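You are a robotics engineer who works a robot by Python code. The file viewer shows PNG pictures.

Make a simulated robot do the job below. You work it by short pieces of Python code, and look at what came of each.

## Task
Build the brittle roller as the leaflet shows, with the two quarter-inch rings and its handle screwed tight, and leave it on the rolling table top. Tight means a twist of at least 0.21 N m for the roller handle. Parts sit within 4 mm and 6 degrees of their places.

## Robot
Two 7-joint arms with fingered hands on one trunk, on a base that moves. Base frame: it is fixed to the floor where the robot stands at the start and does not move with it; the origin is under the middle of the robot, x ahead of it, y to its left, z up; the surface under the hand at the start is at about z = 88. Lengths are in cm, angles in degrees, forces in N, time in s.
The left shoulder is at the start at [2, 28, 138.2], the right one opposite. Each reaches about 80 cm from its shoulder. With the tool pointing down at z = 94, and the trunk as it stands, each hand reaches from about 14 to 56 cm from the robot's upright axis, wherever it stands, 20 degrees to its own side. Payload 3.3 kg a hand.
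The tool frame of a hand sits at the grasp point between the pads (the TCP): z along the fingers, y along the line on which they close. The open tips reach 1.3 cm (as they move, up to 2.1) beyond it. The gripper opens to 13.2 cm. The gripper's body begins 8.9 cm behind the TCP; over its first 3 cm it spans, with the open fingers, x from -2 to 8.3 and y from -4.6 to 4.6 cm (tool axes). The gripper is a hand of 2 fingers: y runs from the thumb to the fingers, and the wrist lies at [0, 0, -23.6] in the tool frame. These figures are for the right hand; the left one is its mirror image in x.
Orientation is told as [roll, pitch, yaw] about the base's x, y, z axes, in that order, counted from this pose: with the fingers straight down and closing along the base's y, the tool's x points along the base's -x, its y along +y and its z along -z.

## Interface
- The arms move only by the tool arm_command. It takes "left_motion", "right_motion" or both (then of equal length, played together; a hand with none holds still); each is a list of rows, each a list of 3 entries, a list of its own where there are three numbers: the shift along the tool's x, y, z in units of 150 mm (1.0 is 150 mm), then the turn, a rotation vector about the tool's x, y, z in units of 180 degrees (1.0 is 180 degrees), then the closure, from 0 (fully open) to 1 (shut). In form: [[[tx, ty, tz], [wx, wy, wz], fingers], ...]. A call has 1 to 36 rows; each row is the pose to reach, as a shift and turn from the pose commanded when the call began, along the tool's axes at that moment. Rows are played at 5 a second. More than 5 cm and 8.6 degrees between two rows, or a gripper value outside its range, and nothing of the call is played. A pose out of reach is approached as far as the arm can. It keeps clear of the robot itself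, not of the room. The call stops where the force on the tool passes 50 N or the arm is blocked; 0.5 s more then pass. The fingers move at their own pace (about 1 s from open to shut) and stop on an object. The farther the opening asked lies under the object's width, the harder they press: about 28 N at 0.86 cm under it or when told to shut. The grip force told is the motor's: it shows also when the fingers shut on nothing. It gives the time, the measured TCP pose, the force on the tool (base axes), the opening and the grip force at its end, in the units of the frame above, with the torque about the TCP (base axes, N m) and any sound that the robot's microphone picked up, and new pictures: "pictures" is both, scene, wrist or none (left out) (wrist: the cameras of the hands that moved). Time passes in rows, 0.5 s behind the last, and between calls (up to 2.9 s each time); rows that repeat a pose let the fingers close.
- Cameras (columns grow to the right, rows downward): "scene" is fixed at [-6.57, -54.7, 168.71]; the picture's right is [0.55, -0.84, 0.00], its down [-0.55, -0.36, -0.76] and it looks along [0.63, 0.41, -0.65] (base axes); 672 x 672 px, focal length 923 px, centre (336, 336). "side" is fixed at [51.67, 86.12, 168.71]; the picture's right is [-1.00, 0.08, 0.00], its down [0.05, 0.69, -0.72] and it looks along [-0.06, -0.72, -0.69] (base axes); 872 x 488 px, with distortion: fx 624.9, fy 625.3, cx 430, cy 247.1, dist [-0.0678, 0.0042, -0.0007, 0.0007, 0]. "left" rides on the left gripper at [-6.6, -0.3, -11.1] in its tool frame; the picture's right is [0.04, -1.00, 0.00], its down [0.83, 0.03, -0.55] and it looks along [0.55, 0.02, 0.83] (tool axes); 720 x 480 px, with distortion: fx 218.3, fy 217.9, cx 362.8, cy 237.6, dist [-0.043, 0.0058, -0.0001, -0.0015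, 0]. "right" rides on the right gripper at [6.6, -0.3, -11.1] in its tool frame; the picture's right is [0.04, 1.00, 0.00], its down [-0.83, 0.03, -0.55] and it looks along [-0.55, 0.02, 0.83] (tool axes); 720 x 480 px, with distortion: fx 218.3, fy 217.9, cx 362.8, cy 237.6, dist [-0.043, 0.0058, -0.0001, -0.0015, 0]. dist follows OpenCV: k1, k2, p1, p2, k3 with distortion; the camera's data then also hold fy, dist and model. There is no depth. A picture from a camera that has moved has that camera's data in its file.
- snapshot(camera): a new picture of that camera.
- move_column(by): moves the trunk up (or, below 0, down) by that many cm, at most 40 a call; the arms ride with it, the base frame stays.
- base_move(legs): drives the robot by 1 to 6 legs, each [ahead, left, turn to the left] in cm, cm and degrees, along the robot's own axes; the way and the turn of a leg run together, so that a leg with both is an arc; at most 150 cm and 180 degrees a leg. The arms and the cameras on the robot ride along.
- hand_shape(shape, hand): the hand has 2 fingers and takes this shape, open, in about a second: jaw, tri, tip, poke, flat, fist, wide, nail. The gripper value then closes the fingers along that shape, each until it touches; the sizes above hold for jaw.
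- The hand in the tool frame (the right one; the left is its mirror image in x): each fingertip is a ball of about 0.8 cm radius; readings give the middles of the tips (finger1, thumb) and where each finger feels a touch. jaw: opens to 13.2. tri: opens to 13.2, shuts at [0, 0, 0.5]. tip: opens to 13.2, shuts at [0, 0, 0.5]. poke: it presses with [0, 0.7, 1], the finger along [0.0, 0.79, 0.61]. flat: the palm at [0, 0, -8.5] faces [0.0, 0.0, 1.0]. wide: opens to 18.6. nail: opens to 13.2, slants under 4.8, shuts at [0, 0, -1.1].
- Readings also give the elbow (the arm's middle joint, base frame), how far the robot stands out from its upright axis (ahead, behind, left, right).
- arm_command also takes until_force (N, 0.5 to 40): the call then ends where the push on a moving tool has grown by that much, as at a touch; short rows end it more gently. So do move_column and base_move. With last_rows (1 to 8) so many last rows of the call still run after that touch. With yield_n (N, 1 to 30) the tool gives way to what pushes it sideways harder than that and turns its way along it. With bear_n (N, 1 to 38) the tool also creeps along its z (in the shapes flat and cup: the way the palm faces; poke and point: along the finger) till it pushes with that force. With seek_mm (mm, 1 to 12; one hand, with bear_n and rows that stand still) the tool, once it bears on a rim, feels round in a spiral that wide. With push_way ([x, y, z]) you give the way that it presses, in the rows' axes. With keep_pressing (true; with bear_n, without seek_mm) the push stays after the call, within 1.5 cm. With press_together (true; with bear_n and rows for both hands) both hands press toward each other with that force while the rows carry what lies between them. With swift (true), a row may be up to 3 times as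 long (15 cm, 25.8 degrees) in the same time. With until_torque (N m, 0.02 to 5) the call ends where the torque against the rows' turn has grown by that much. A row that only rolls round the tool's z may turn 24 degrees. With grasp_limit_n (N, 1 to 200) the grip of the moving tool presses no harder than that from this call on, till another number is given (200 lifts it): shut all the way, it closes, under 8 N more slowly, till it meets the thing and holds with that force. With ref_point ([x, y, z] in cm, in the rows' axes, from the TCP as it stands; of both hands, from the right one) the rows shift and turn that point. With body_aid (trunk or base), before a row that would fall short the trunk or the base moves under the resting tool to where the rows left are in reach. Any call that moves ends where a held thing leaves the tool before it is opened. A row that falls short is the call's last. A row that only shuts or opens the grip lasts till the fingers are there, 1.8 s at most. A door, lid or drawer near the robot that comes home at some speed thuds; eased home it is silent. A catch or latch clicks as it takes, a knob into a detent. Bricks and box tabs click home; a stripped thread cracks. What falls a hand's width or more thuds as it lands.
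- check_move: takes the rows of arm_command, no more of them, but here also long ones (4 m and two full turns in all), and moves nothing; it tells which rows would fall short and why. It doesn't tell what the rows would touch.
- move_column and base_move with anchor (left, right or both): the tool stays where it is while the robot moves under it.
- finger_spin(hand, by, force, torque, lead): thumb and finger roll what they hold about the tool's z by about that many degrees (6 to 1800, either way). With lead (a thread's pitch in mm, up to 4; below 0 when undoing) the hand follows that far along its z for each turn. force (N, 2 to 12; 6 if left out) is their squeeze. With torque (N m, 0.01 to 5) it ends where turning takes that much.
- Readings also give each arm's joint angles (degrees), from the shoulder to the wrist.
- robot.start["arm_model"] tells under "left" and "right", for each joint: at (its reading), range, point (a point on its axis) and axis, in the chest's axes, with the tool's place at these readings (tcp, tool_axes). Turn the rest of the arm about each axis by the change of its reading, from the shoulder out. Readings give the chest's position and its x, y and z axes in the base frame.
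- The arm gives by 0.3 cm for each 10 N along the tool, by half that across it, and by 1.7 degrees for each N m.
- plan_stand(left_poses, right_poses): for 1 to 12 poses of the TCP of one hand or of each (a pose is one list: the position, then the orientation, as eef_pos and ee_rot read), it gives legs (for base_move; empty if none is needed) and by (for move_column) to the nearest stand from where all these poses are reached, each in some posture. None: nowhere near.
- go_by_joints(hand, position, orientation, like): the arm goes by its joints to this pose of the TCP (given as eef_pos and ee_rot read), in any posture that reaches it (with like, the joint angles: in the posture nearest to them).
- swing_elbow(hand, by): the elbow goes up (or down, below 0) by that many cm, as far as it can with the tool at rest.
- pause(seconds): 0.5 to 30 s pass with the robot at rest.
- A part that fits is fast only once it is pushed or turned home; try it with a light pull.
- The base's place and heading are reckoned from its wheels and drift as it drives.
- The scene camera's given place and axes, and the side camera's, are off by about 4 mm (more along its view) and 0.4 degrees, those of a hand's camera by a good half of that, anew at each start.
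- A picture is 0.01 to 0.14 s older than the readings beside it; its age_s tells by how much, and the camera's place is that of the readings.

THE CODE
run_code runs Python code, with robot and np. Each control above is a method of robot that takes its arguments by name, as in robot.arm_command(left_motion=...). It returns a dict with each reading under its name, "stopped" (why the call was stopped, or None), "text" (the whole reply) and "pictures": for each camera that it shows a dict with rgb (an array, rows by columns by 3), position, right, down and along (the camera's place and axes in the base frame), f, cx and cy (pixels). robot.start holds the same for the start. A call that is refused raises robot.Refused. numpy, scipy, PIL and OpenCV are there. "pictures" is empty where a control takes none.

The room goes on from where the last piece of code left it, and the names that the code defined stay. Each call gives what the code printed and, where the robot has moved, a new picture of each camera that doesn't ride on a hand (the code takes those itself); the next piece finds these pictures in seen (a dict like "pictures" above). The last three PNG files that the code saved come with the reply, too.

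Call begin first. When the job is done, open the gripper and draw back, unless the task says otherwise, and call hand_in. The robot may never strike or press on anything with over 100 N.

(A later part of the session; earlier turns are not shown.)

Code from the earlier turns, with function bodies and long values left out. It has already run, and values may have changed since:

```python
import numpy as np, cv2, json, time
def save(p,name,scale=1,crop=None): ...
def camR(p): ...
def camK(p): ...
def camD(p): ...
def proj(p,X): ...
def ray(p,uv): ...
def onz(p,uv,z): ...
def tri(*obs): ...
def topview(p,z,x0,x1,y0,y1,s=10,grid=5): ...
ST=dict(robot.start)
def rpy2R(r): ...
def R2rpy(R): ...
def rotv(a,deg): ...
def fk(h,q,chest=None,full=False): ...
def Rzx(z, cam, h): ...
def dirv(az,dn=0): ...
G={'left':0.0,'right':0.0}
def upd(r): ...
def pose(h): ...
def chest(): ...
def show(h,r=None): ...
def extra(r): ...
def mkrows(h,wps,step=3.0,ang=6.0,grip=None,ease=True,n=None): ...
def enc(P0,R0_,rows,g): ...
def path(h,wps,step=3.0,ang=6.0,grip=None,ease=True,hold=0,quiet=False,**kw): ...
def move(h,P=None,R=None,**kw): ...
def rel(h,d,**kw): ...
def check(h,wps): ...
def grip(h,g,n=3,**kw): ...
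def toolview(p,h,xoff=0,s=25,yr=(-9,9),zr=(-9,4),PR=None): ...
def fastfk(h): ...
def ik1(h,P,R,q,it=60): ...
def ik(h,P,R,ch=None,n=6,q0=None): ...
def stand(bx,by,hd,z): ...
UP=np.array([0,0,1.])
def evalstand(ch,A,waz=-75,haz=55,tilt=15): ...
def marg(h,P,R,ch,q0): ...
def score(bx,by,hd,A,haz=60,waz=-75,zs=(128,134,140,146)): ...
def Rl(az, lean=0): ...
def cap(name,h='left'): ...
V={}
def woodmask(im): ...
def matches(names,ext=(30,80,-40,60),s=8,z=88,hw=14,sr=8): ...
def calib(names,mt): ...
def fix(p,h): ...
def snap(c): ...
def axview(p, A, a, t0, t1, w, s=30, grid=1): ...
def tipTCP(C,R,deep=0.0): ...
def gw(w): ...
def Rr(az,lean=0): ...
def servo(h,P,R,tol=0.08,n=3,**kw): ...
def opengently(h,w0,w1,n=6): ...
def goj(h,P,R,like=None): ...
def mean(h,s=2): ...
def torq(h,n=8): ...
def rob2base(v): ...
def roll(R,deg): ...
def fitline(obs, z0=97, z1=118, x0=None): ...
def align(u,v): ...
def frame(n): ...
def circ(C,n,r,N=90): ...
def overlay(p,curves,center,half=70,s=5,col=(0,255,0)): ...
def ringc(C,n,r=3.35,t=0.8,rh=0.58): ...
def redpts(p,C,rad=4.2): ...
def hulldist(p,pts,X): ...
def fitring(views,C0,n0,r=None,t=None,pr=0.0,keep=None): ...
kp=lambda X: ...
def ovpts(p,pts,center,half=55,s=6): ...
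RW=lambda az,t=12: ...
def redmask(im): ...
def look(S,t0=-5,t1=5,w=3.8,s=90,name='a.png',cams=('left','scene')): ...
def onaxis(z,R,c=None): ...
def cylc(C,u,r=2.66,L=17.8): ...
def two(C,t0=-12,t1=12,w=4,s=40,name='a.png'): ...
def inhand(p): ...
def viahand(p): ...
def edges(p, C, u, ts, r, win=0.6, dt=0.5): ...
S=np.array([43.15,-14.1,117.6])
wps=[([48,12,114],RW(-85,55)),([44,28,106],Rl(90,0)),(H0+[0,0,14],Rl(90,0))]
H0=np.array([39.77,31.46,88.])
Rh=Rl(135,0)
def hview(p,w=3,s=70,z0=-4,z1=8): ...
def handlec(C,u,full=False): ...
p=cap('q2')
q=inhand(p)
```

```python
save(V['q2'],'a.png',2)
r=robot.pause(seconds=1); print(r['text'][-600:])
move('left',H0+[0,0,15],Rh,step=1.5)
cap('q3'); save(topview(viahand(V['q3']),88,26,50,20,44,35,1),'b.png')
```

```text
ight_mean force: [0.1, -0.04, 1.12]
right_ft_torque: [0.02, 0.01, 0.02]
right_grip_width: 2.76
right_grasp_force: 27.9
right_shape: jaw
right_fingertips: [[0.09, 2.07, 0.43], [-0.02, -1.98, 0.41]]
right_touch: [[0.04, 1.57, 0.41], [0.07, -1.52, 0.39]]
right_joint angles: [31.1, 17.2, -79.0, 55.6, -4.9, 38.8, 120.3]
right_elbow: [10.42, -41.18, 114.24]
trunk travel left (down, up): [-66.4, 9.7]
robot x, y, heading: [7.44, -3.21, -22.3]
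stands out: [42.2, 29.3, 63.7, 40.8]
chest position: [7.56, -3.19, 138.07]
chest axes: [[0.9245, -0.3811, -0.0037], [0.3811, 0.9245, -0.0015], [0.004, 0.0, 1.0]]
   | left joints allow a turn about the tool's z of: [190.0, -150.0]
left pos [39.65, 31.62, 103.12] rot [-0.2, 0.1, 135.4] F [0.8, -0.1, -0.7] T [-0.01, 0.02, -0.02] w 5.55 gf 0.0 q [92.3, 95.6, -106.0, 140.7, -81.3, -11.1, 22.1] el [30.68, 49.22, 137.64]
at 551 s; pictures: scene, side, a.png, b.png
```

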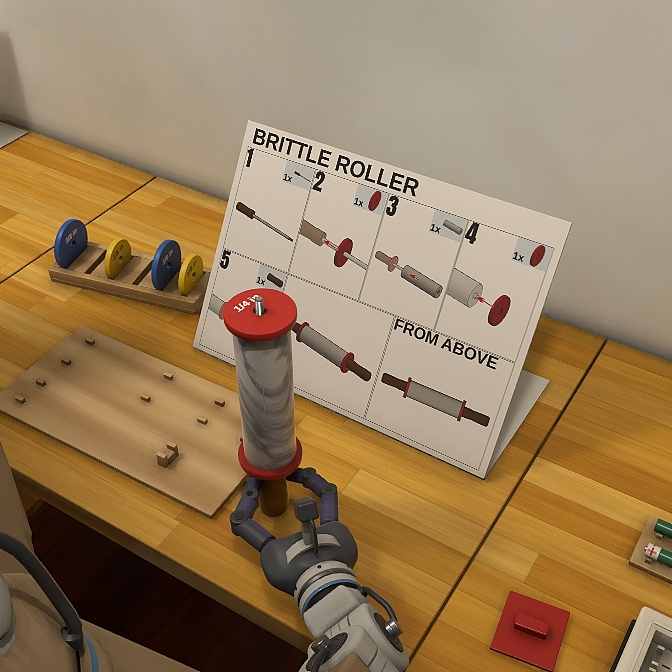

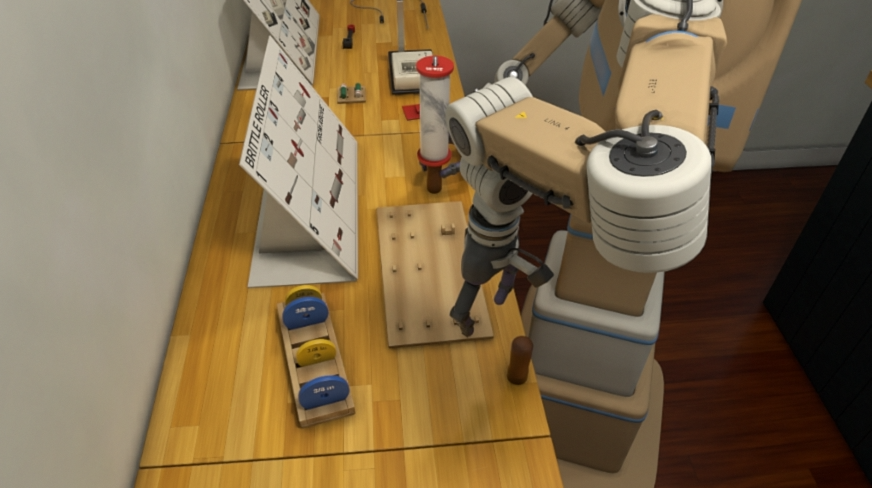

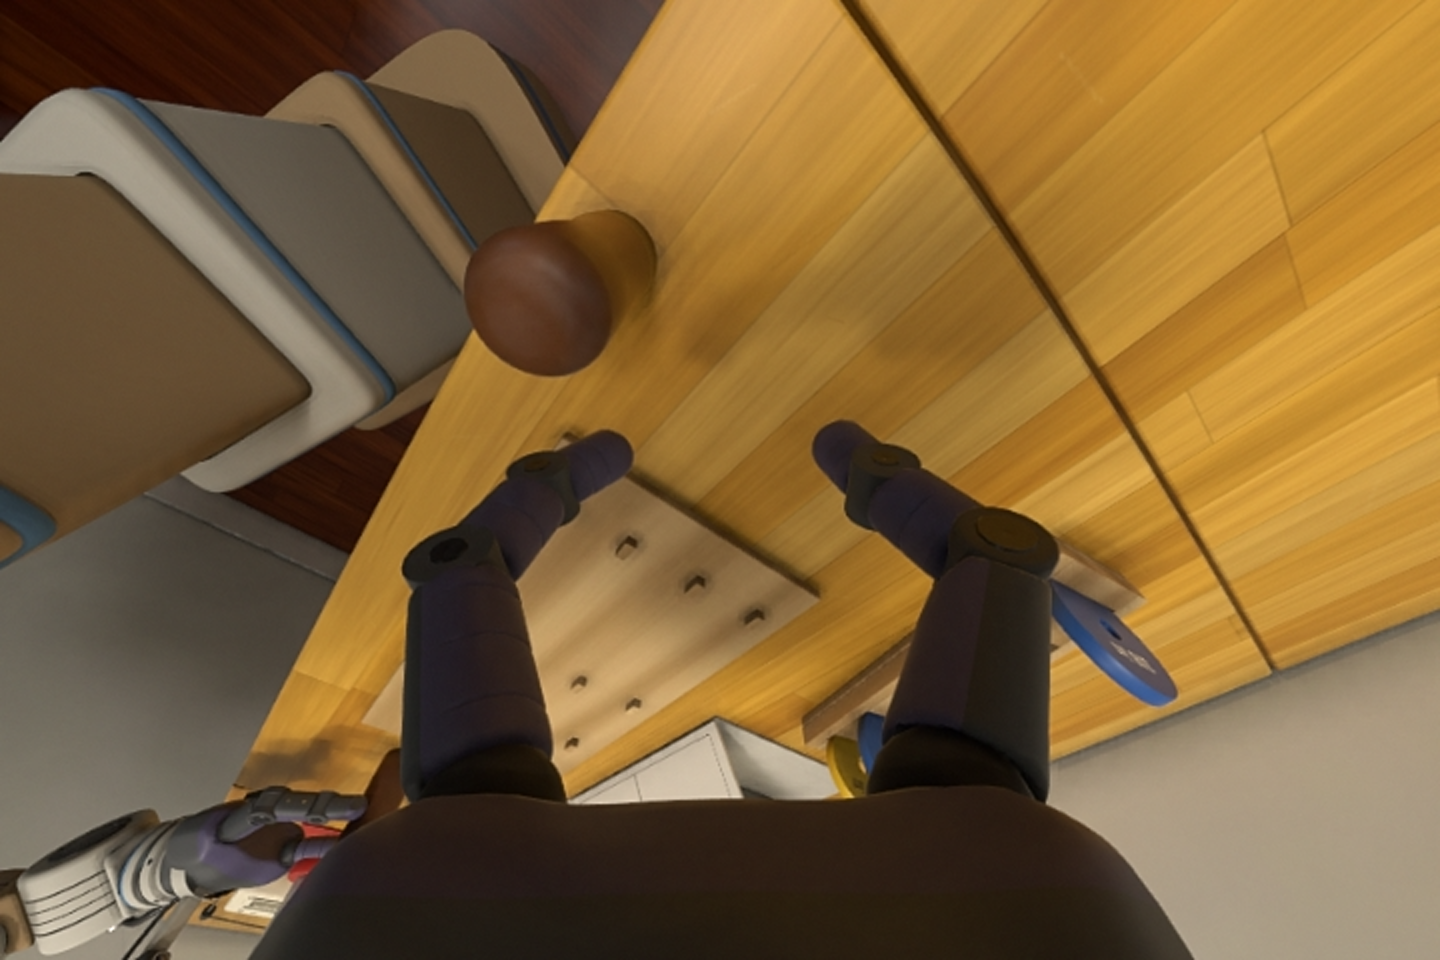

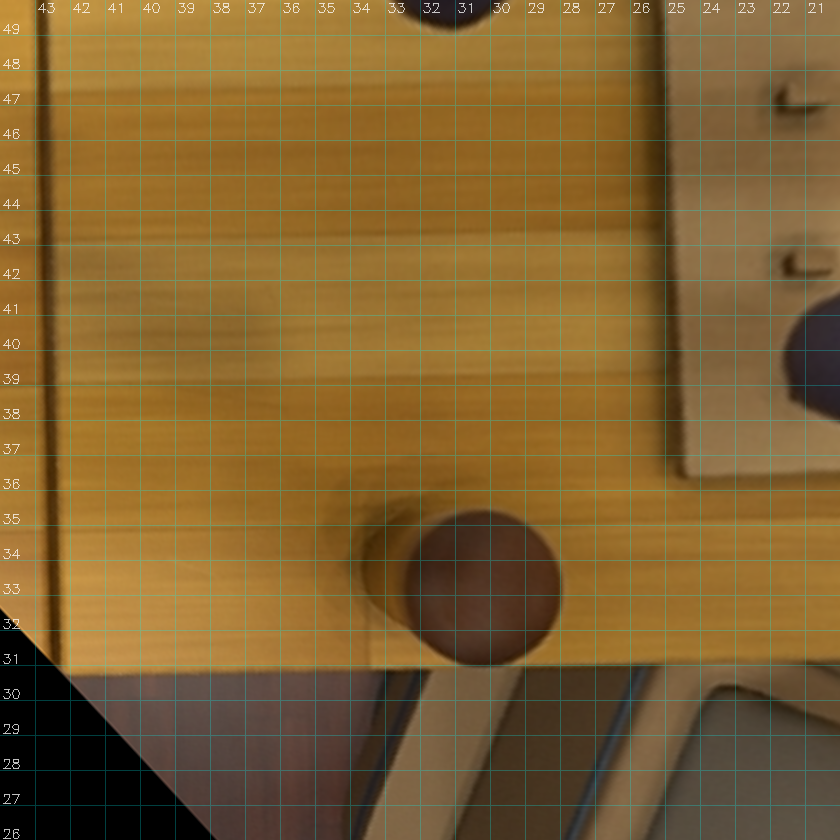

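```python
H0=np.array([33.75,32.05,88.])
for n in('q2','q3'):
    q=viahand(V[n]); 
ims=[overlay(viahand(V[n]),handlec(H0,UP),H0+[0,0,5],60,6) for n in('q2','q3')]; save(np.hstack(ims),'a.png')
Rh=Rl(180,0)
for z in(99,94.8): print(ik('left',H0+[0,0,z-88],Rh,q0=ST['left_joint angles'])[0][:3])
check('left',[([41,32,101],Rh),([40,32,94.8],Rh),(H0+[0,0,6.8],Rh),(H0+[0,0,8.5],Rh),(H0+[8,0,9],Rh),(H0+[12,0,20],Rh)])
```

```text
(np.float64(7.897111307273763e-08), np.float64(1.0870673128495696), array([-20.22, 108.35, -36.19, 142.91, -35.52, -27.63,  57.97]))
(np.float64(5.941501141415404e-11), np.float64(8.446077960052207), array([ 83.64,  14.45, 131.37, 135.55,  64.24, -31.96,  57.56]))
10 every row is in reach
left fingertips at the last pose, as now bent (base frame): [[45.9, 28.4, 107.5], [45.9, 35.5, 107.6]]
at 551 s; pictures: scene, side, a.png
```

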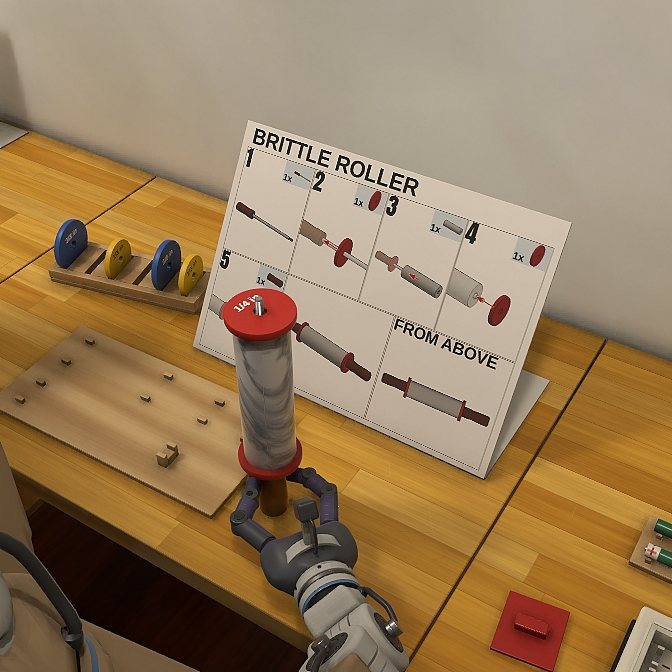

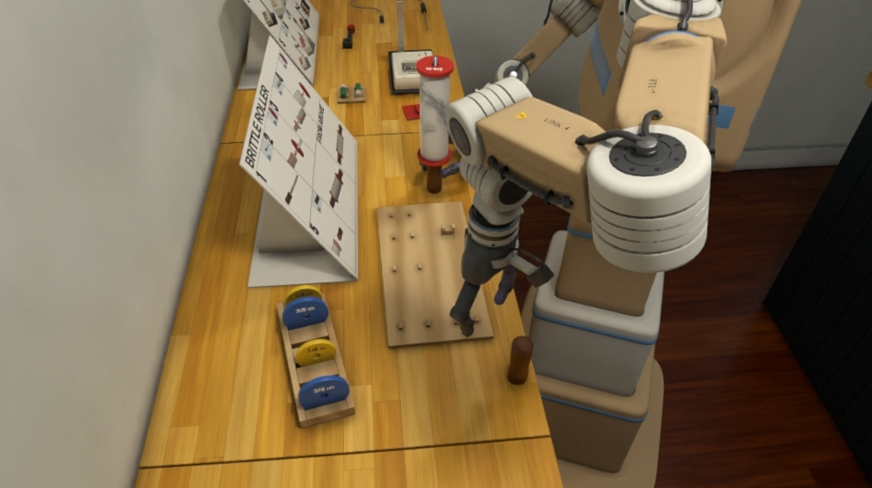

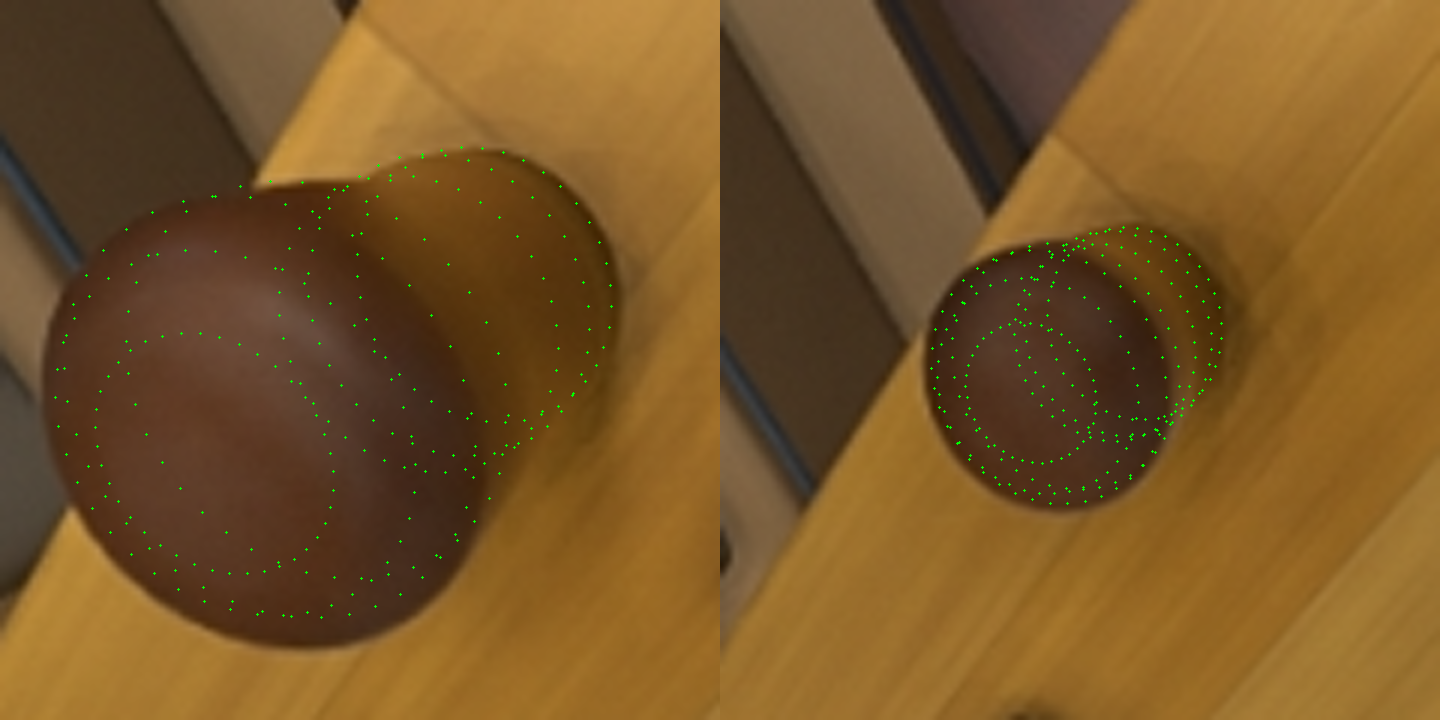

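```python
H0=np.array([33.75,31.95,88.])
move('left',[41,32,101],Rh,grip=gw(7),quiet=True)
move('left',[40,32,94.8],Rh,step=1.2,quiet=True); cap('q4')
move('left',[37,32,94.8],Rh,step=0.6); cap('q5')
ims=[overlay(viahand(V[n]),handlec(H0,UP),H0+[0,0,5],70,5) for n in('q4','q5')]; save(np.hstack(ims),'a.png')
```

```text
| left joints allow a turn about the tool's z of: [220.0, -110.0]
left pos [37.12, 31.96, 94.9] rot [0.1, 0.0, -180.0] F [-0.2, -0.3, 0.0] T [-0.05, 0.01, 0.0] w 6.87 gf 0.2 q [73.5, 91.7, -116.9, 131.9, -54.2, -27.1, 53.5] el [31.97, 48.7, 136.46]
at 557 s; pictures: scene, side, a.png
```

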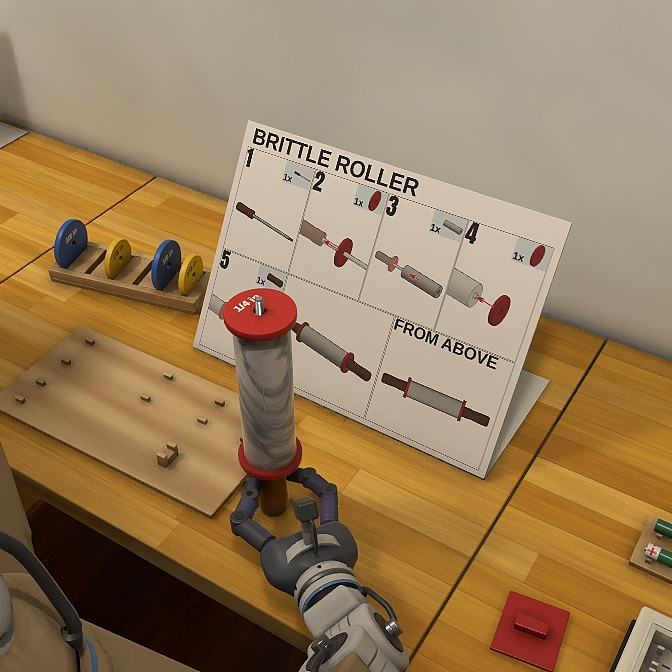

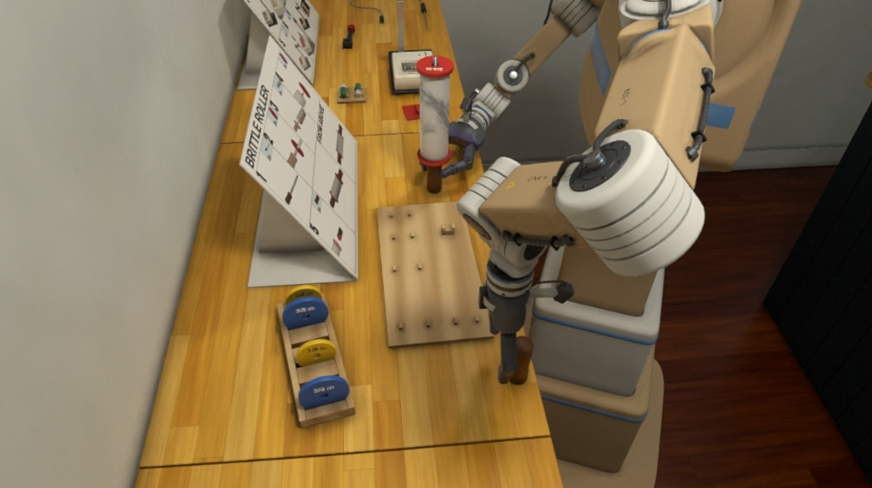

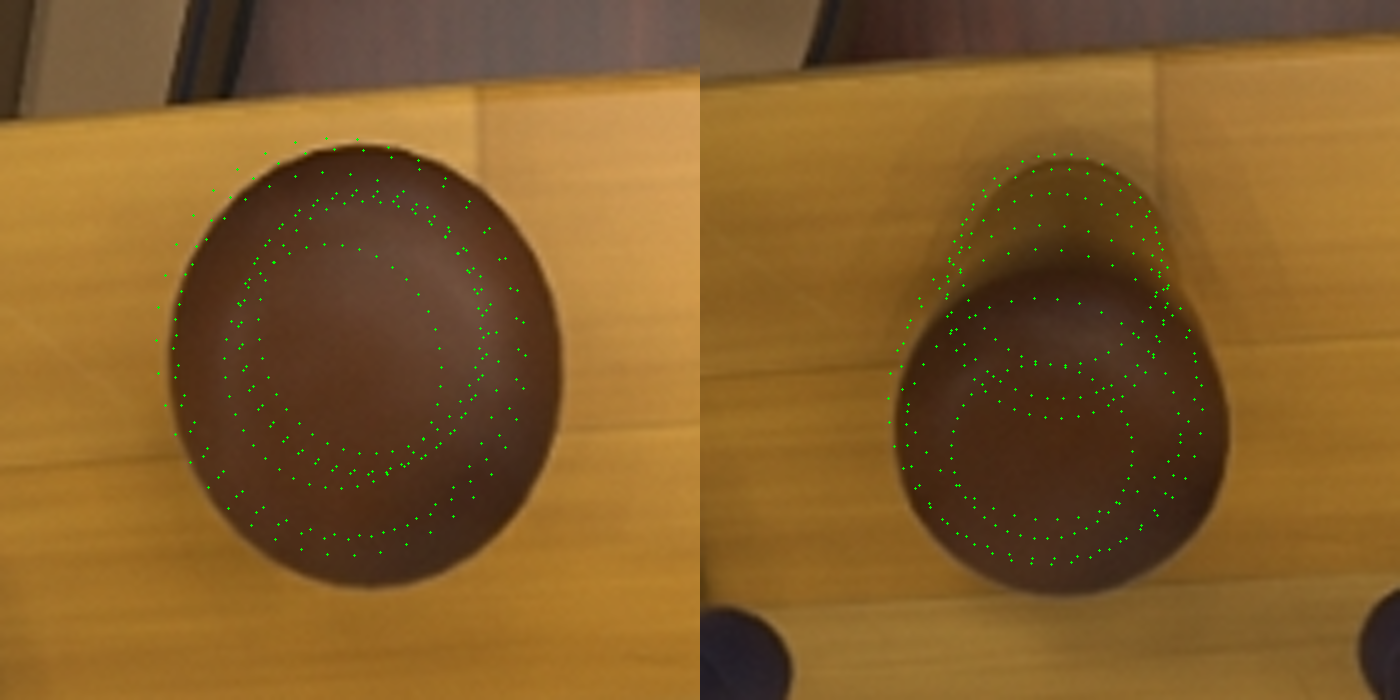

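```python
H0=np.array([33.88,32.14,88.])
move('left',H0+[0,0,6.9],Rh,step=0.6); cap('q6')
def handlec(C,u):
    prof=[(0,1.56),(1.8,1.56),(3.1,1.44),(6.3,1.57),(7.5,1.57),(8.2,1.3),(8.55,0.8)]
    return [circ(np.array(C)+np.array(u)*t,u,r,40) for t,r in prof]
q=inhand(V['q6']); save(overlay(q,handlec([0,0,6.9],[0,0,-1.]),[0,0,1.5],75,6),'a.png')
```

```text
| left joints allow a turn about the tool's z of: [220.0, -120.0]
left pos [33.98, 32.0, 94.85] rot [0.1, 0.1, 180.0] F [0.0, -0.4, 0.8] T [-0.01, 0.03, 0.0] w 6.87 gf 0.0 q [70.1, 94.6, -119.2, 136.7, -50.3, -32.3, 52.1] el [30.84, 49.2, 136.77]
at 559 s; pictures: scene, side, a.png
```

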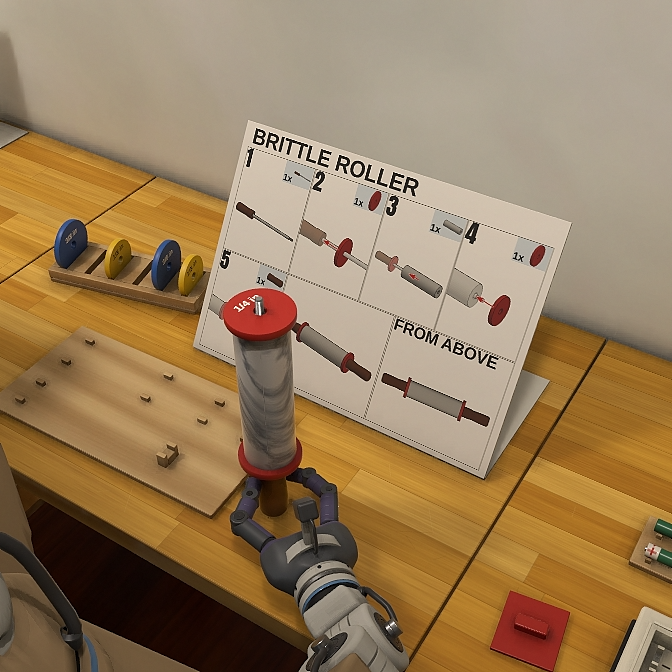

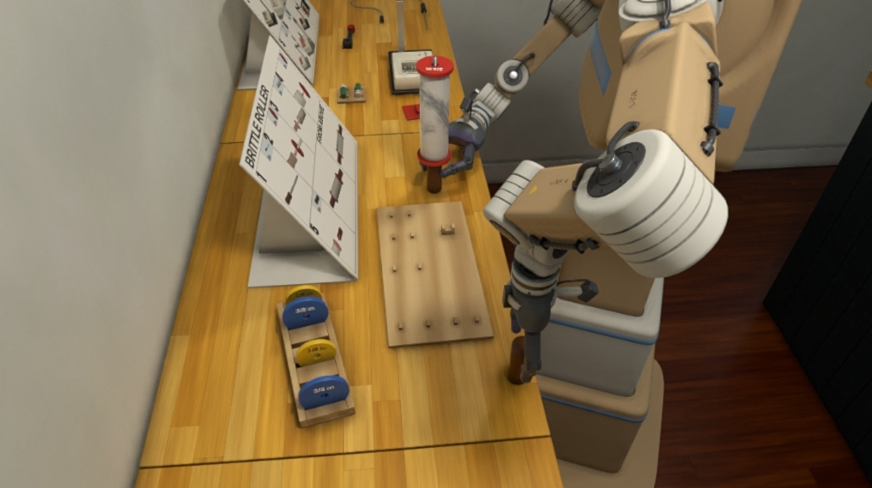

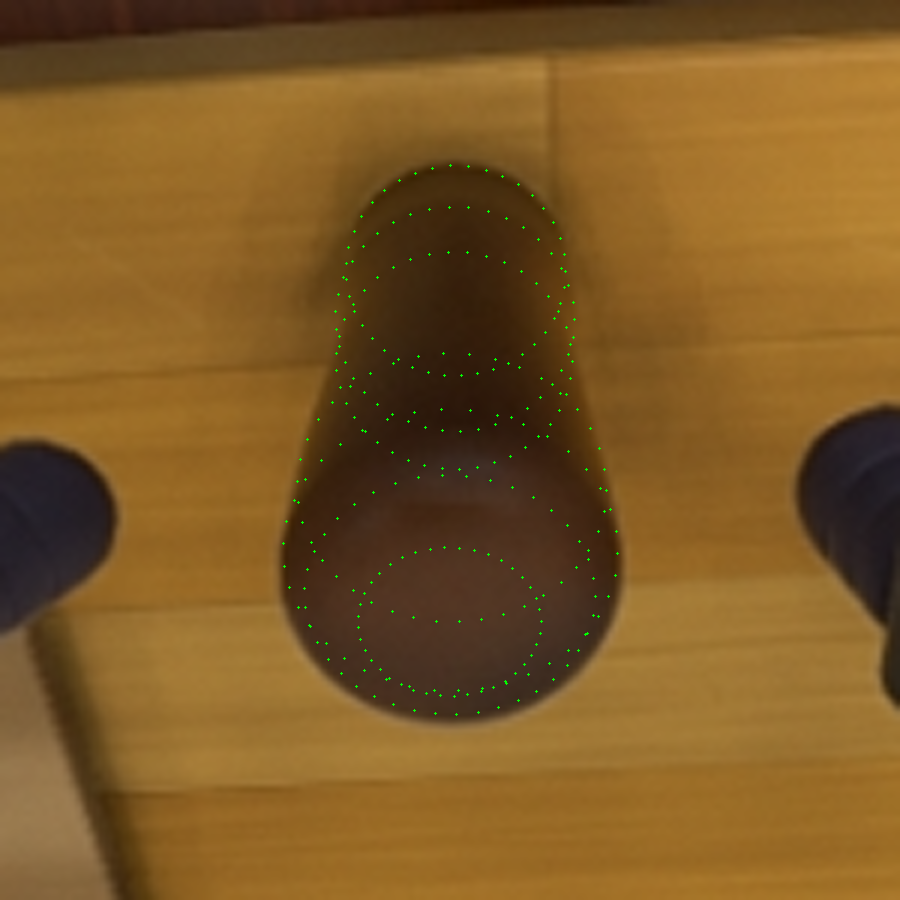

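```python
import inspect
print(G, pose('left'), pose('right'))
print(ST.keys())
```

```text
{'left': 0.467680608365019, 'right': 1.0} (array([33.98, 32.  , 94.85]), array([[ 1., -0.,  0.],
       [-0., -1., -0.],
       [ 0.,  0., -1.]])) (array([ 42.74, -14.39,  93.  ]), array([[ 0.07,  0.82,  0.57],
       [ 0.1 , -0.57,  0.81],
       [ 0.99, -0.  , -0.12]]))
dict_keys(['stopped', 'text', 'time_s', 'left_eef_pos', 'left_ee_rot', 'left_contact_force', 'left_ft_torque', 'left_grip_width', 'left_grasp_force', 'left_shape', 'left_fingertips', 'left_joint angles', 'left_elbow', 'right_eef_pos', 'right_ee_rot', 'right_contact_force', 'right_ft_torque', 'right_grip_width', 'right_grasp_force', 'right_shape', 'right_fingertips', 'right_joint angles', 'right_elbow', 'trunk travel left (down, up)', 'robot x, y, heading', 'stands out', 'chest position', 'chest axes', 'pictures', 'arm_model', "right joints allow a turn about the tool's z of", 'left_mean force', 'right_mean force', "left joints allow a turn about the tool's z of", 'left_touch', 'stopped in row 10 (left hand)', 'right_touch', 'left hand out of reach, approached as far as the arm can', 'stopped in row 15 (right hand)', 'stopped in row 13 (left hand)', 'stopped in row 16 (left hand)', 'stopped in row 19 (left hand)', 'stopped in row 31 (left hand)'])
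at 559 s; pictures: none, as the robot has not moved
```

```python
p0=cap('h_before','left')
grip('left',gw(3.6),2); grip('left',1.0,4,grasp_limit_n=20)
p1=cap('h_closed','left')
save(np.hstack([p0['rgb'][60:420,180:540],p1['rgb'][60:420,180:540]]),'a.png',2)
print(ST.get('left_touch'))
```

```text
| left joints allow a turn about the tool's z of: [220.0, -120.0]
left pos [34.0, 32.0, 94.85] rot [0.2, 0.1, 180.0] F [0.2, 0.4, 0.0] T [0.02, -0.03, -0.03] w 3.38 gf 0.0 q [70.1, 94.6, -119.2, 136.7, -50.3, -32.2, 52.1] el [30.35, 49.05, 136.7] 
   tips [[-0.02, 2.32, 0.49], [-0.01, -2.46, 0.47]]
   | left joints allow a turn about the tool's z of: [220.0, -120.0]
left pos [34.0, 32.0, 94.83] rot [0.2, 0.1, 180.0] F [0.1, -0.4, -0.1] T [0.01, -0.01, -0.02] w 2.72 gf 20.5 q [70.1, 94.5, -119.2, 136.7, -50.2, -32.2, 52.1] el [30.61, 49.13, 137.04] 
   tips [[0.05, 2.06, 0.56], [0.0, -2.07, 0.31]]
[[-0.01, 1.62, 0.49], [0.02, -1.49, 0.4]]
at 562 s; pictures: scene, side, a.png
```

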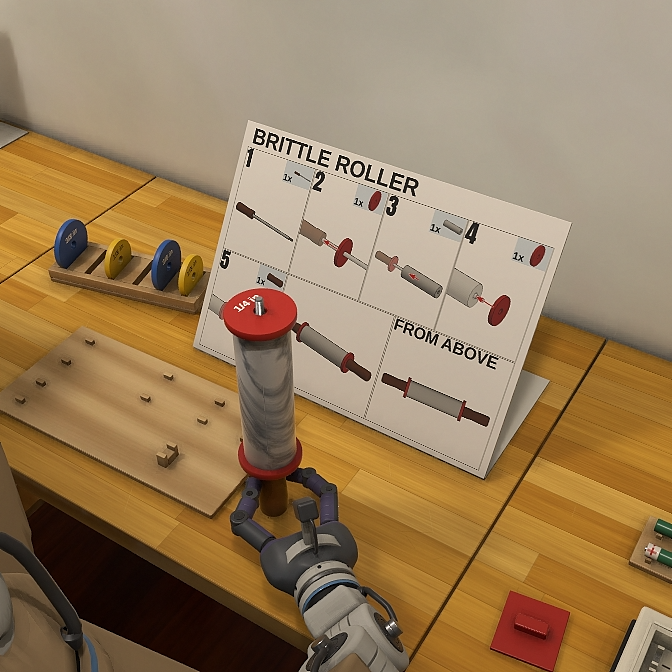

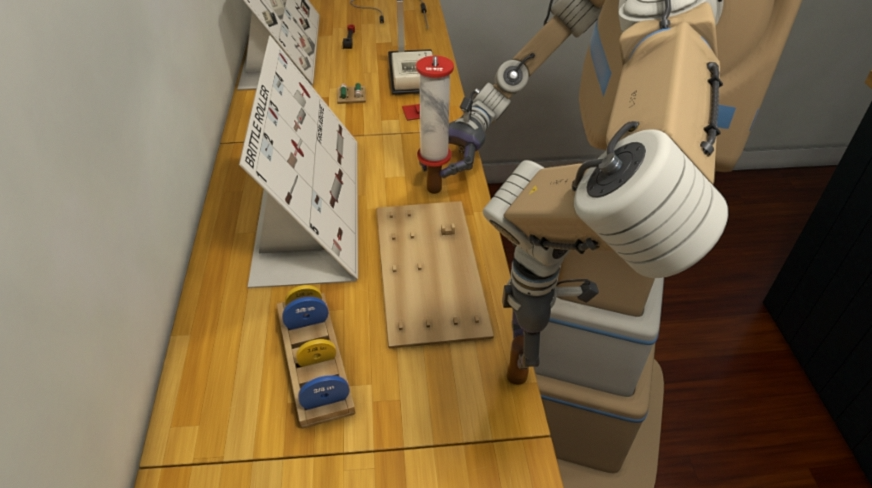

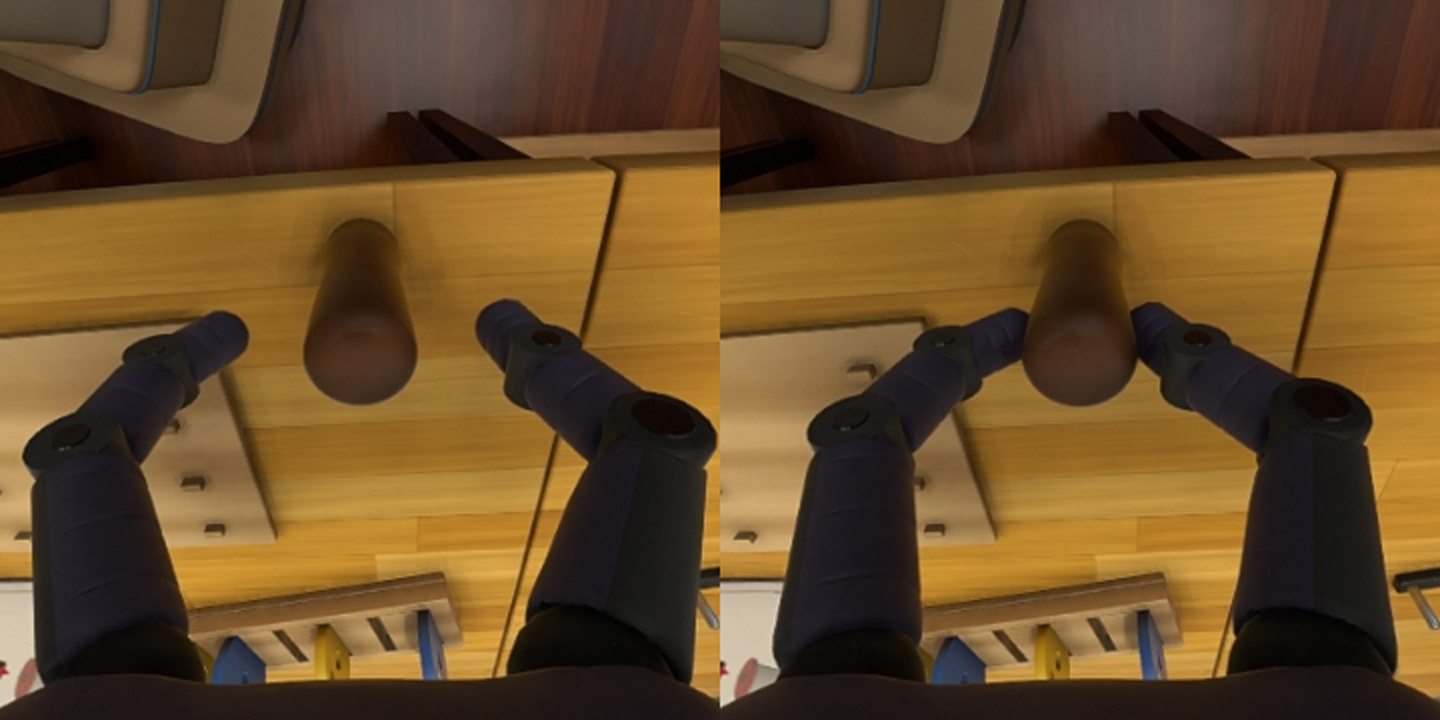

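```python
P,R=pose('left')
path('left',[(P+[0,0,1.7],None)],step=0.8)
p2=cap('h_lift','left')
path('left',[(P+[8,0,2.3],None),(P+[12,0,13],None)],step=2.5)
p3=cap('h_lift2','left')
print(ST['left_fingertips'],ST.get('left_touch'))
save(np.hstack([p2['rgb'][60:420,180:540],p3['rgb'][60:420,180:540]]),'a.png',2)
```

```text
| left joints allow a turn about the tool's z of: [220.0, -110.0]
left pos [33.78, 32.14, 96.62] rot [0.2, 0.1, 180.0] F [-0.9, 0.2, -0.8] T [0.0, 0.04, 0.03] w 2.72 gf 19.7 q [71.6, 97.0, -115.7, 139.9, -56.1, -30.6, 55.2] el [29.47, 49.5, 137.2] 
   | left joints allow a turn about the tool's z of: [240.0, -110.0]
left pos [46.05, 31.84, 107.73] rot [0.0, 0.1, -179.8] F [0.0, 0.4, -0.7] T [0.03, 0.03, 0.01] w 2.71 gf 20.1 q [-12.1, 117.9, -13.5, 130.1, -52.4, 4.8, 64.1] el [34.87, 44.0, 150.43] 
[[-0.02, 1.96, 0.49], [0.0, -2.07, 0.31]] [[-0.04, 1.57, 0.47], [-0.02, -1.46, 0.4]]
at 567 s; pictures: scene, side, a.png
```

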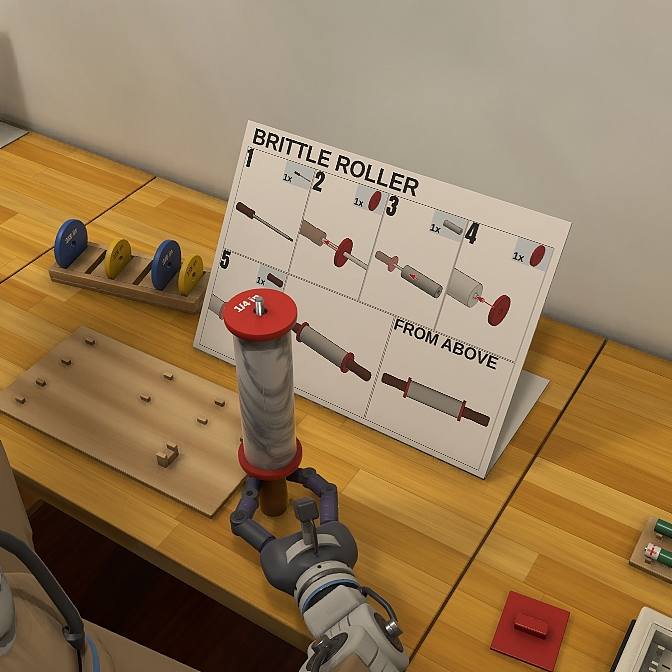

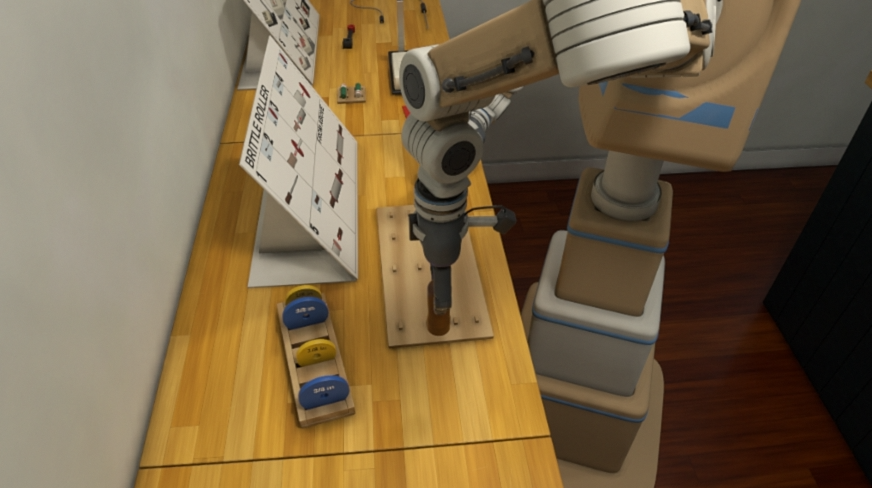

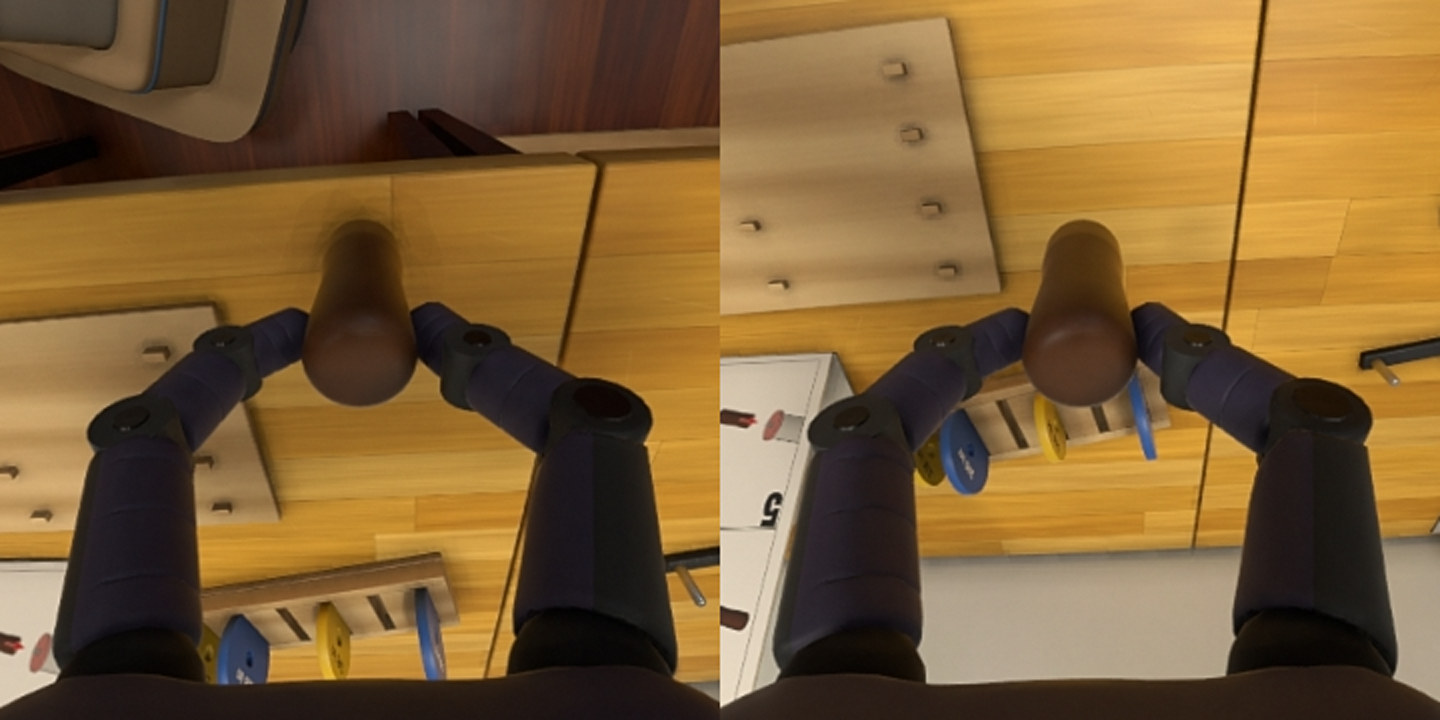

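```python
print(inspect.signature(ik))
for az in (180,210,150,120):
    R1=Rl(az,0)
    check('left',[(np.array([47,20,118.]),R1),(np.array([46,5,128.]),R1),(np.array([43.1,-14.1,128.]),R1),(np.array([43.1,-14.1,122.5]),R1)])
for az in (90,180,230):
    for q0 in (ST['left_joint angles'],[138,-7,-117,79,-66,53,18]):
        print(az,ik('left',np.array([43.1,-14.1,124.]),Rl(az,0),q0=q0))
print([ (j['range']) for j in robot.start['arm_model']['left']['joints']] if 'joints' in robot.start['arm_model']['left'] else robot.start['arm_model']['left'])
```

```text
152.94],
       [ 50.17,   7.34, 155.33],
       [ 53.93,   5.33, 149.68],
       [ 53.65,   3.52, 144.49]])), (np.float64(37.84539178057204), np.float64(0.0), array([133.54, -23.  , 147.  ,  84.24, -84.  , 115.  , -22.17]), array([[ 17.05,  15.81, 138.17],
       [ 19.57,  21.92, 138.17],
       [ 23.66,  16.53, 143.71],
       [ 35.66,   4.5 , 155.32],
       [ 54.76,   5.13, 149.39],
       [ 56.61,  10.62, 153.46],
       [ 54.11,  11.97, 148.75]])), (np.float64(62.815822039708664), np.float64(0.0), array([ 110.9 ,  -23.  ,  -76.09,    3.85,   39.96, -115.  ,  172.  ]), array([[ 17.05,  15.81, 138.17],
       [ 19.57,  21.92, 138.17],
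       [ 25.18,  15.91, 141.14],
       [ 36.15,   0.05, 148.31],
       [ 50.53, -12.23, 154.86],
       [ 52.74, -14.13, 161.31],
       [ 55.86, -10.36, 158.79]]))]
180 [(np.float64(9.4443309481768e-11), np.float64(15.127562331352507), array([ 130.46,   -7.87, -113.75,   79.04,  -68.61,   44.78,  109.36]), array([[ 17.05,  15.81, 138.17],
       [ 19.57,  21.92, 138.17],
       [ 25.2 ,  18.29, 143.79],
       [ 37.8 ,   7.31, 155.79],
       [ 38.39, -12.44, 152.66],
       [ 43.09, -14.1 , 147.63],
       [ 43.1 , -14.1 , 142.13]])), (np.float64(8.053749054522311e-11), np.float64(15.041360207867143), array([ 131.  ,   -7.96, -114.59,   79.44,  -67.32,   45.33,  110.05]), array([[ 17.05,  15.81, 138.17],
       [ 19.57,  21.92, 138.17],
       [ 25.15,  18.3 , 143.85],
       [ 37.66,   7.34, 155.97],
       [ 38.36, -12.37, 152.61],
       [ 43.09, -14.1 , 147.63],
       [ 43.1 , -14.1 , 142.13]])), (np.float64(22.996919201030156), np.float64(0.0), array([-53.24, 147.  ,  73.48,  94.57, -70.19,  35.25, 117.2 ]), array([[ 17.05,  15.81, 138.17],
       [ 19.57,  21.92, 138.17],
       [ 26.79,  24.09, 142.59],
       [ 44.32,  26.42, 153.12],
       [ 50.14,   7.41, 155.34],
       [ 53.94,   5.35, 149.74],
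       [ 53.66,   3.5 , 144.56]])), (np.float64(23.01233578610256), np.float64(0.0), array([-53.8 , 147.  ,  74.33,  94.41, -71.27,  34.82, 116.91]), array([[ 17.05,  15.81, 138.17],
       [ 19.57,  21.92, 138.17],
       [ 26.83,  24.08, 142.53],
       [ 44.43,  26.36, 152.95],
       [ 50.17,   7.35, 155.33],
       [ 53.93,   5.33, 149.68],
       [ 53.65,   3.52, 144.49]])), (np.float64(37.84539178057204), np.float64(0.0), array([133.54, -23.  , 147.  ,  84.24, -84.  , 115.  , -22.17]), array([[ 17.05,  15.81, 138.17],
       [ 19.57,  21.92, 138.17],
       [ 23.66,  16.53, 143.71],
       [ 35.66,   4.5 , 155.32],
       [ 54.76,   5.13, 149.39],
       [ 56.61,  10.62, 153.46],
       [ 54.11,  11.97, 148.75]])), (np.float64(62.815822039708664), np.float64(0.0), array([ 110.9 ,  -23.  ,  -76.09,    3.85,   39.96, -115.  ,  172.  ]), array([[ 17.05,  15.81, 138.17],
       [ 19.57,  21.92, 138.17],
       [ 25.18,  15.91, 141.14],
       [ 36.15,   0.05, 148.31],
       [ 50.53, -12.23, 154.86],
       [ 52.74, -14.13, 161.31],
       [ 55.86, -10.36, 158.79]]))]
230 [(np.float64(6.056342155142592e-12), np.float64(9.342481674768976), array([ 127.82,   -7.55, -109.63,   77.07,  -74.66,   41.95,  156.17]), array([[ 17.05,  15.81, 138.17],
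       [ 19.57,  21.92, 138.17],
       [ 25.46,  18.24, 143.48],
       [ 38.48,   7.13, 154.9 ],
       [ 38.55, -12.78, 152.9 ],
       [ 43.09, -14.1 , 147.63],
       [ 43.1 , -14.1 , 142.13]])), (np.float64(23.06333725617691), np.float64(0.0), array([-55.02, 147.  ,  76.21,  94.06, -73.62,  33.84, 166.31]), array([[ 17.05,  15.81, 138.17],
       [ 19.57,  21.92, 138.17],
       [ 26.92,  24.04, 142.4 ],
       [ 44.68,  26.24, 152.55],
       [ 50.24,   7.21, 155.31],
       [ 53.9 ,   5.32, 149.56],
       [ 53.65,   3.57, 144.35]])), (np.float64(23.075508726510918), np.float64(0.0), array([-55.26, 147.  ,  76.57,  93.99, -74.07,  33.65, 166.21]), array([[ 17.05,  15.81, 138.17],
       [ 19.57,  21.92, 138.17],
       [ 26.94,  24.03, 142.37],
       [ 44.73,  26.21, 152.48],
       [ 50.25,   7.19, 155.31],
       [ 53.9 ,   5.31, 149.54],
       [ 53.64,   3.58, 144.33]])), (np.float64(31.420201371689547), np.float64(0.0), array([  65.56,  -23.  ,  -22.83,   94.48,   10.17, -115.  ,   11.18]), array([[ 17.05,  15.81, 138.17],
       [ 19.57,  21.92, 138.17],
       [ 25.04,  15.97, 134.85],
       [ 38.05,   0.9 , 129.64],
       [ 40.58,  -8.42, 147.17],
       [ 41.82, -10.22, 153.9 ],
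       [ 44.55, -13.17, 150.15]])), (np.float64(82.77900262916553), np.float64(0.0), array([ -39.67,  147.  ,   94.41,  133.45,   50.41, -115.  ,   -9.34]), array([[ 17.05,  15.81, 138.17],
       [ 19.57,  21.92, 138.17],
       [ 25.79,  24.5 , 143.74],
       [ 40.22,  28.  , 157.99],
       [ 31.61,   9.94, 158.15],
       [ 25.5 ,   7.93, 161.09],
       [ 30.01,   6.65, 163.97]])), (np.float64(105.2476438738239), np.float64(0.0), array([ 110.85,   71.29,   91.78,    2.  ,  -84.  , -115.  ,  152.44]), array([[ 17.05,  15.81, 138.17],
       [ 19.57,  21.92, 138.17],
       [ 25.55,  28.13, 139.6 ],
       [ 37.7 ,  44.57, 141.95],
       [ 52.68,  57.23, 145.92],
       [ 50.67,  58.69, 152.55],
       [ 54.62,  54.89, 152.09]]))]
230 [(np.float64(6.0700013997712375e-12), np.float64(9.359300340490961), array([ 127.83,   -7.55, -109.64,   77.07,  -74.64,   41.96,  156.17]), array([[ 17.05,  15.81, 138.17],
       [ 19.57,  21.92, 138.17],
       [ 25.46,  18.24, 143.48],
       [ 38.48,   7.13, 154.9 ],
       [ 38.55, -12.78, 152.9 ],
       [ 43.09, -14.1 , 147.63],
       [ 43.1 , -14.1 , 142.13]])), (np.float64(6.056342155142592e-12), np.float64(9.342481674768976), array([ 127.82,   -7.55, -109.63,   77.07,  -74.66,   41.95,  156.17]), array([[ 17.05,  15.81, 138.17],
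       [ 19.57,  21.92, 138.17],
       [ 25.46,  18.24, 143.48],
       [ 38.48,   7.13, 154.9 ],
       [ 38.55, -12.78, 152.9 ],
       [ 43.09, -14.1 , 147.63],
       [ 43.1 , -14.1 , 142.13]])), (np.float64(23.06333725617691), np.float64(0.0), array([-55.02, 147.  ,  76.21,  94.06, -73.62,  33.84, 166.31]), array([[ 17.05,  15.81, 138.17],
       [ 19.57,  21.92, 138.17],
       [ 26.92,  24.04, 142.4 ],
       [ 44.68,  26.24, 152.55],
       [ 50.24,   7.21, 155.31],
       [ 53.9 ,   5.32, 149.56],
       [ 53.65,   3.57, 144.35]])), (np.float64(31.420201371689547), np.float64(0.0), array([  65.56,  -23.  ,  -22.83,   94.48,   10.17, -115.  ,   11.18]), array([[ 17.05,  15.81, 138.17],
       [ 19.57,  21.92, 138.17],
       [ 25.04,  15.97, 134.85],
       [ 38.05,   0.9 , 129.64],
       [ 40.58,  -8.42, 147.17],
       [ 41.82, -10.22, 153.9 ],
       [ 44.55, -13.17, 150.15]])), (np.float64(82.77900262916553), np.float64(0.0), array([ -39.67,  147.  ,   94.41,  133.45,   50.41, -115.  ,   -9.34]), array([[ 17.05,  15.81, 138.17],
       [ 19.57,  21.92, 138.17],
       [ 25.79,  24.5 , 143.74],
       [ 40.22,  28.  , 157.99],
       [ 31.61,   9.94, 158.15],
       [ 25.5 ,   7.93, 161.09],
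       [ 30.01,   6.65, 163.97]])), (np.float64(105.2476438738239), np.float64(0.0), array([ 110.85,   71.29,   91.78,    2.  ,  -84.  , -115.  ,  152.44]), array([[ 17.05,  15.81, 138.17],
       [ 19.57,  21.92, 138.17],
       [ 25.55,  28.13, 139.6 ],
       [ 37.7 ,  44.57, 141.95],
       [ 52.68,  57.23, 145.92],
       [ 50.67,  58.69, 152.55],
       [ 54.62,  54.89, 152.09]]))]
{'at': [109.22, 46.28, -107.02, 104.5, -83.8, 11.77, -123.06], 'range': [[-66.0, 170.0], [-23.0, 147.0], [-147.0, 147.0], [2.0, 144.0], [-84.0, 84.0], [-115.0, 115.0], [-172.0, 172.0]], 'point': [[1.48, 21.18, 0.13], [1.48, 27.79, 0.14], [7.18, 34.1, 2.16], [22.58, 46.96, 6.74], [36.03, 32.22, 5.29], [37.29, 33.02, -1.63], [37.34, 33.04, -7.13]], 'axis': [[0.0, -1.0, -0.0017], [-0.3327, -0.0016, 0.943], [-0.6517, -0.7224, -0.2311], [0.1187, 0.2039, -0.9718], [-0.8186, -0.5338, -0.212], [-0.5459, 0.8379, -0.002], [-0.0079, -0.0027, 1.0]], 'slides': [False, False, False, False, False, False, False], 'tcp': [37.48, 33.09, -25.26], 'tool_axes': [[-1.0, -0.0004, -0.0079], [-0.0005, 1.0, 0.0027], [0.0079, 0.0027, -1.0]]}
at 567 s; pictures: scene, side
```

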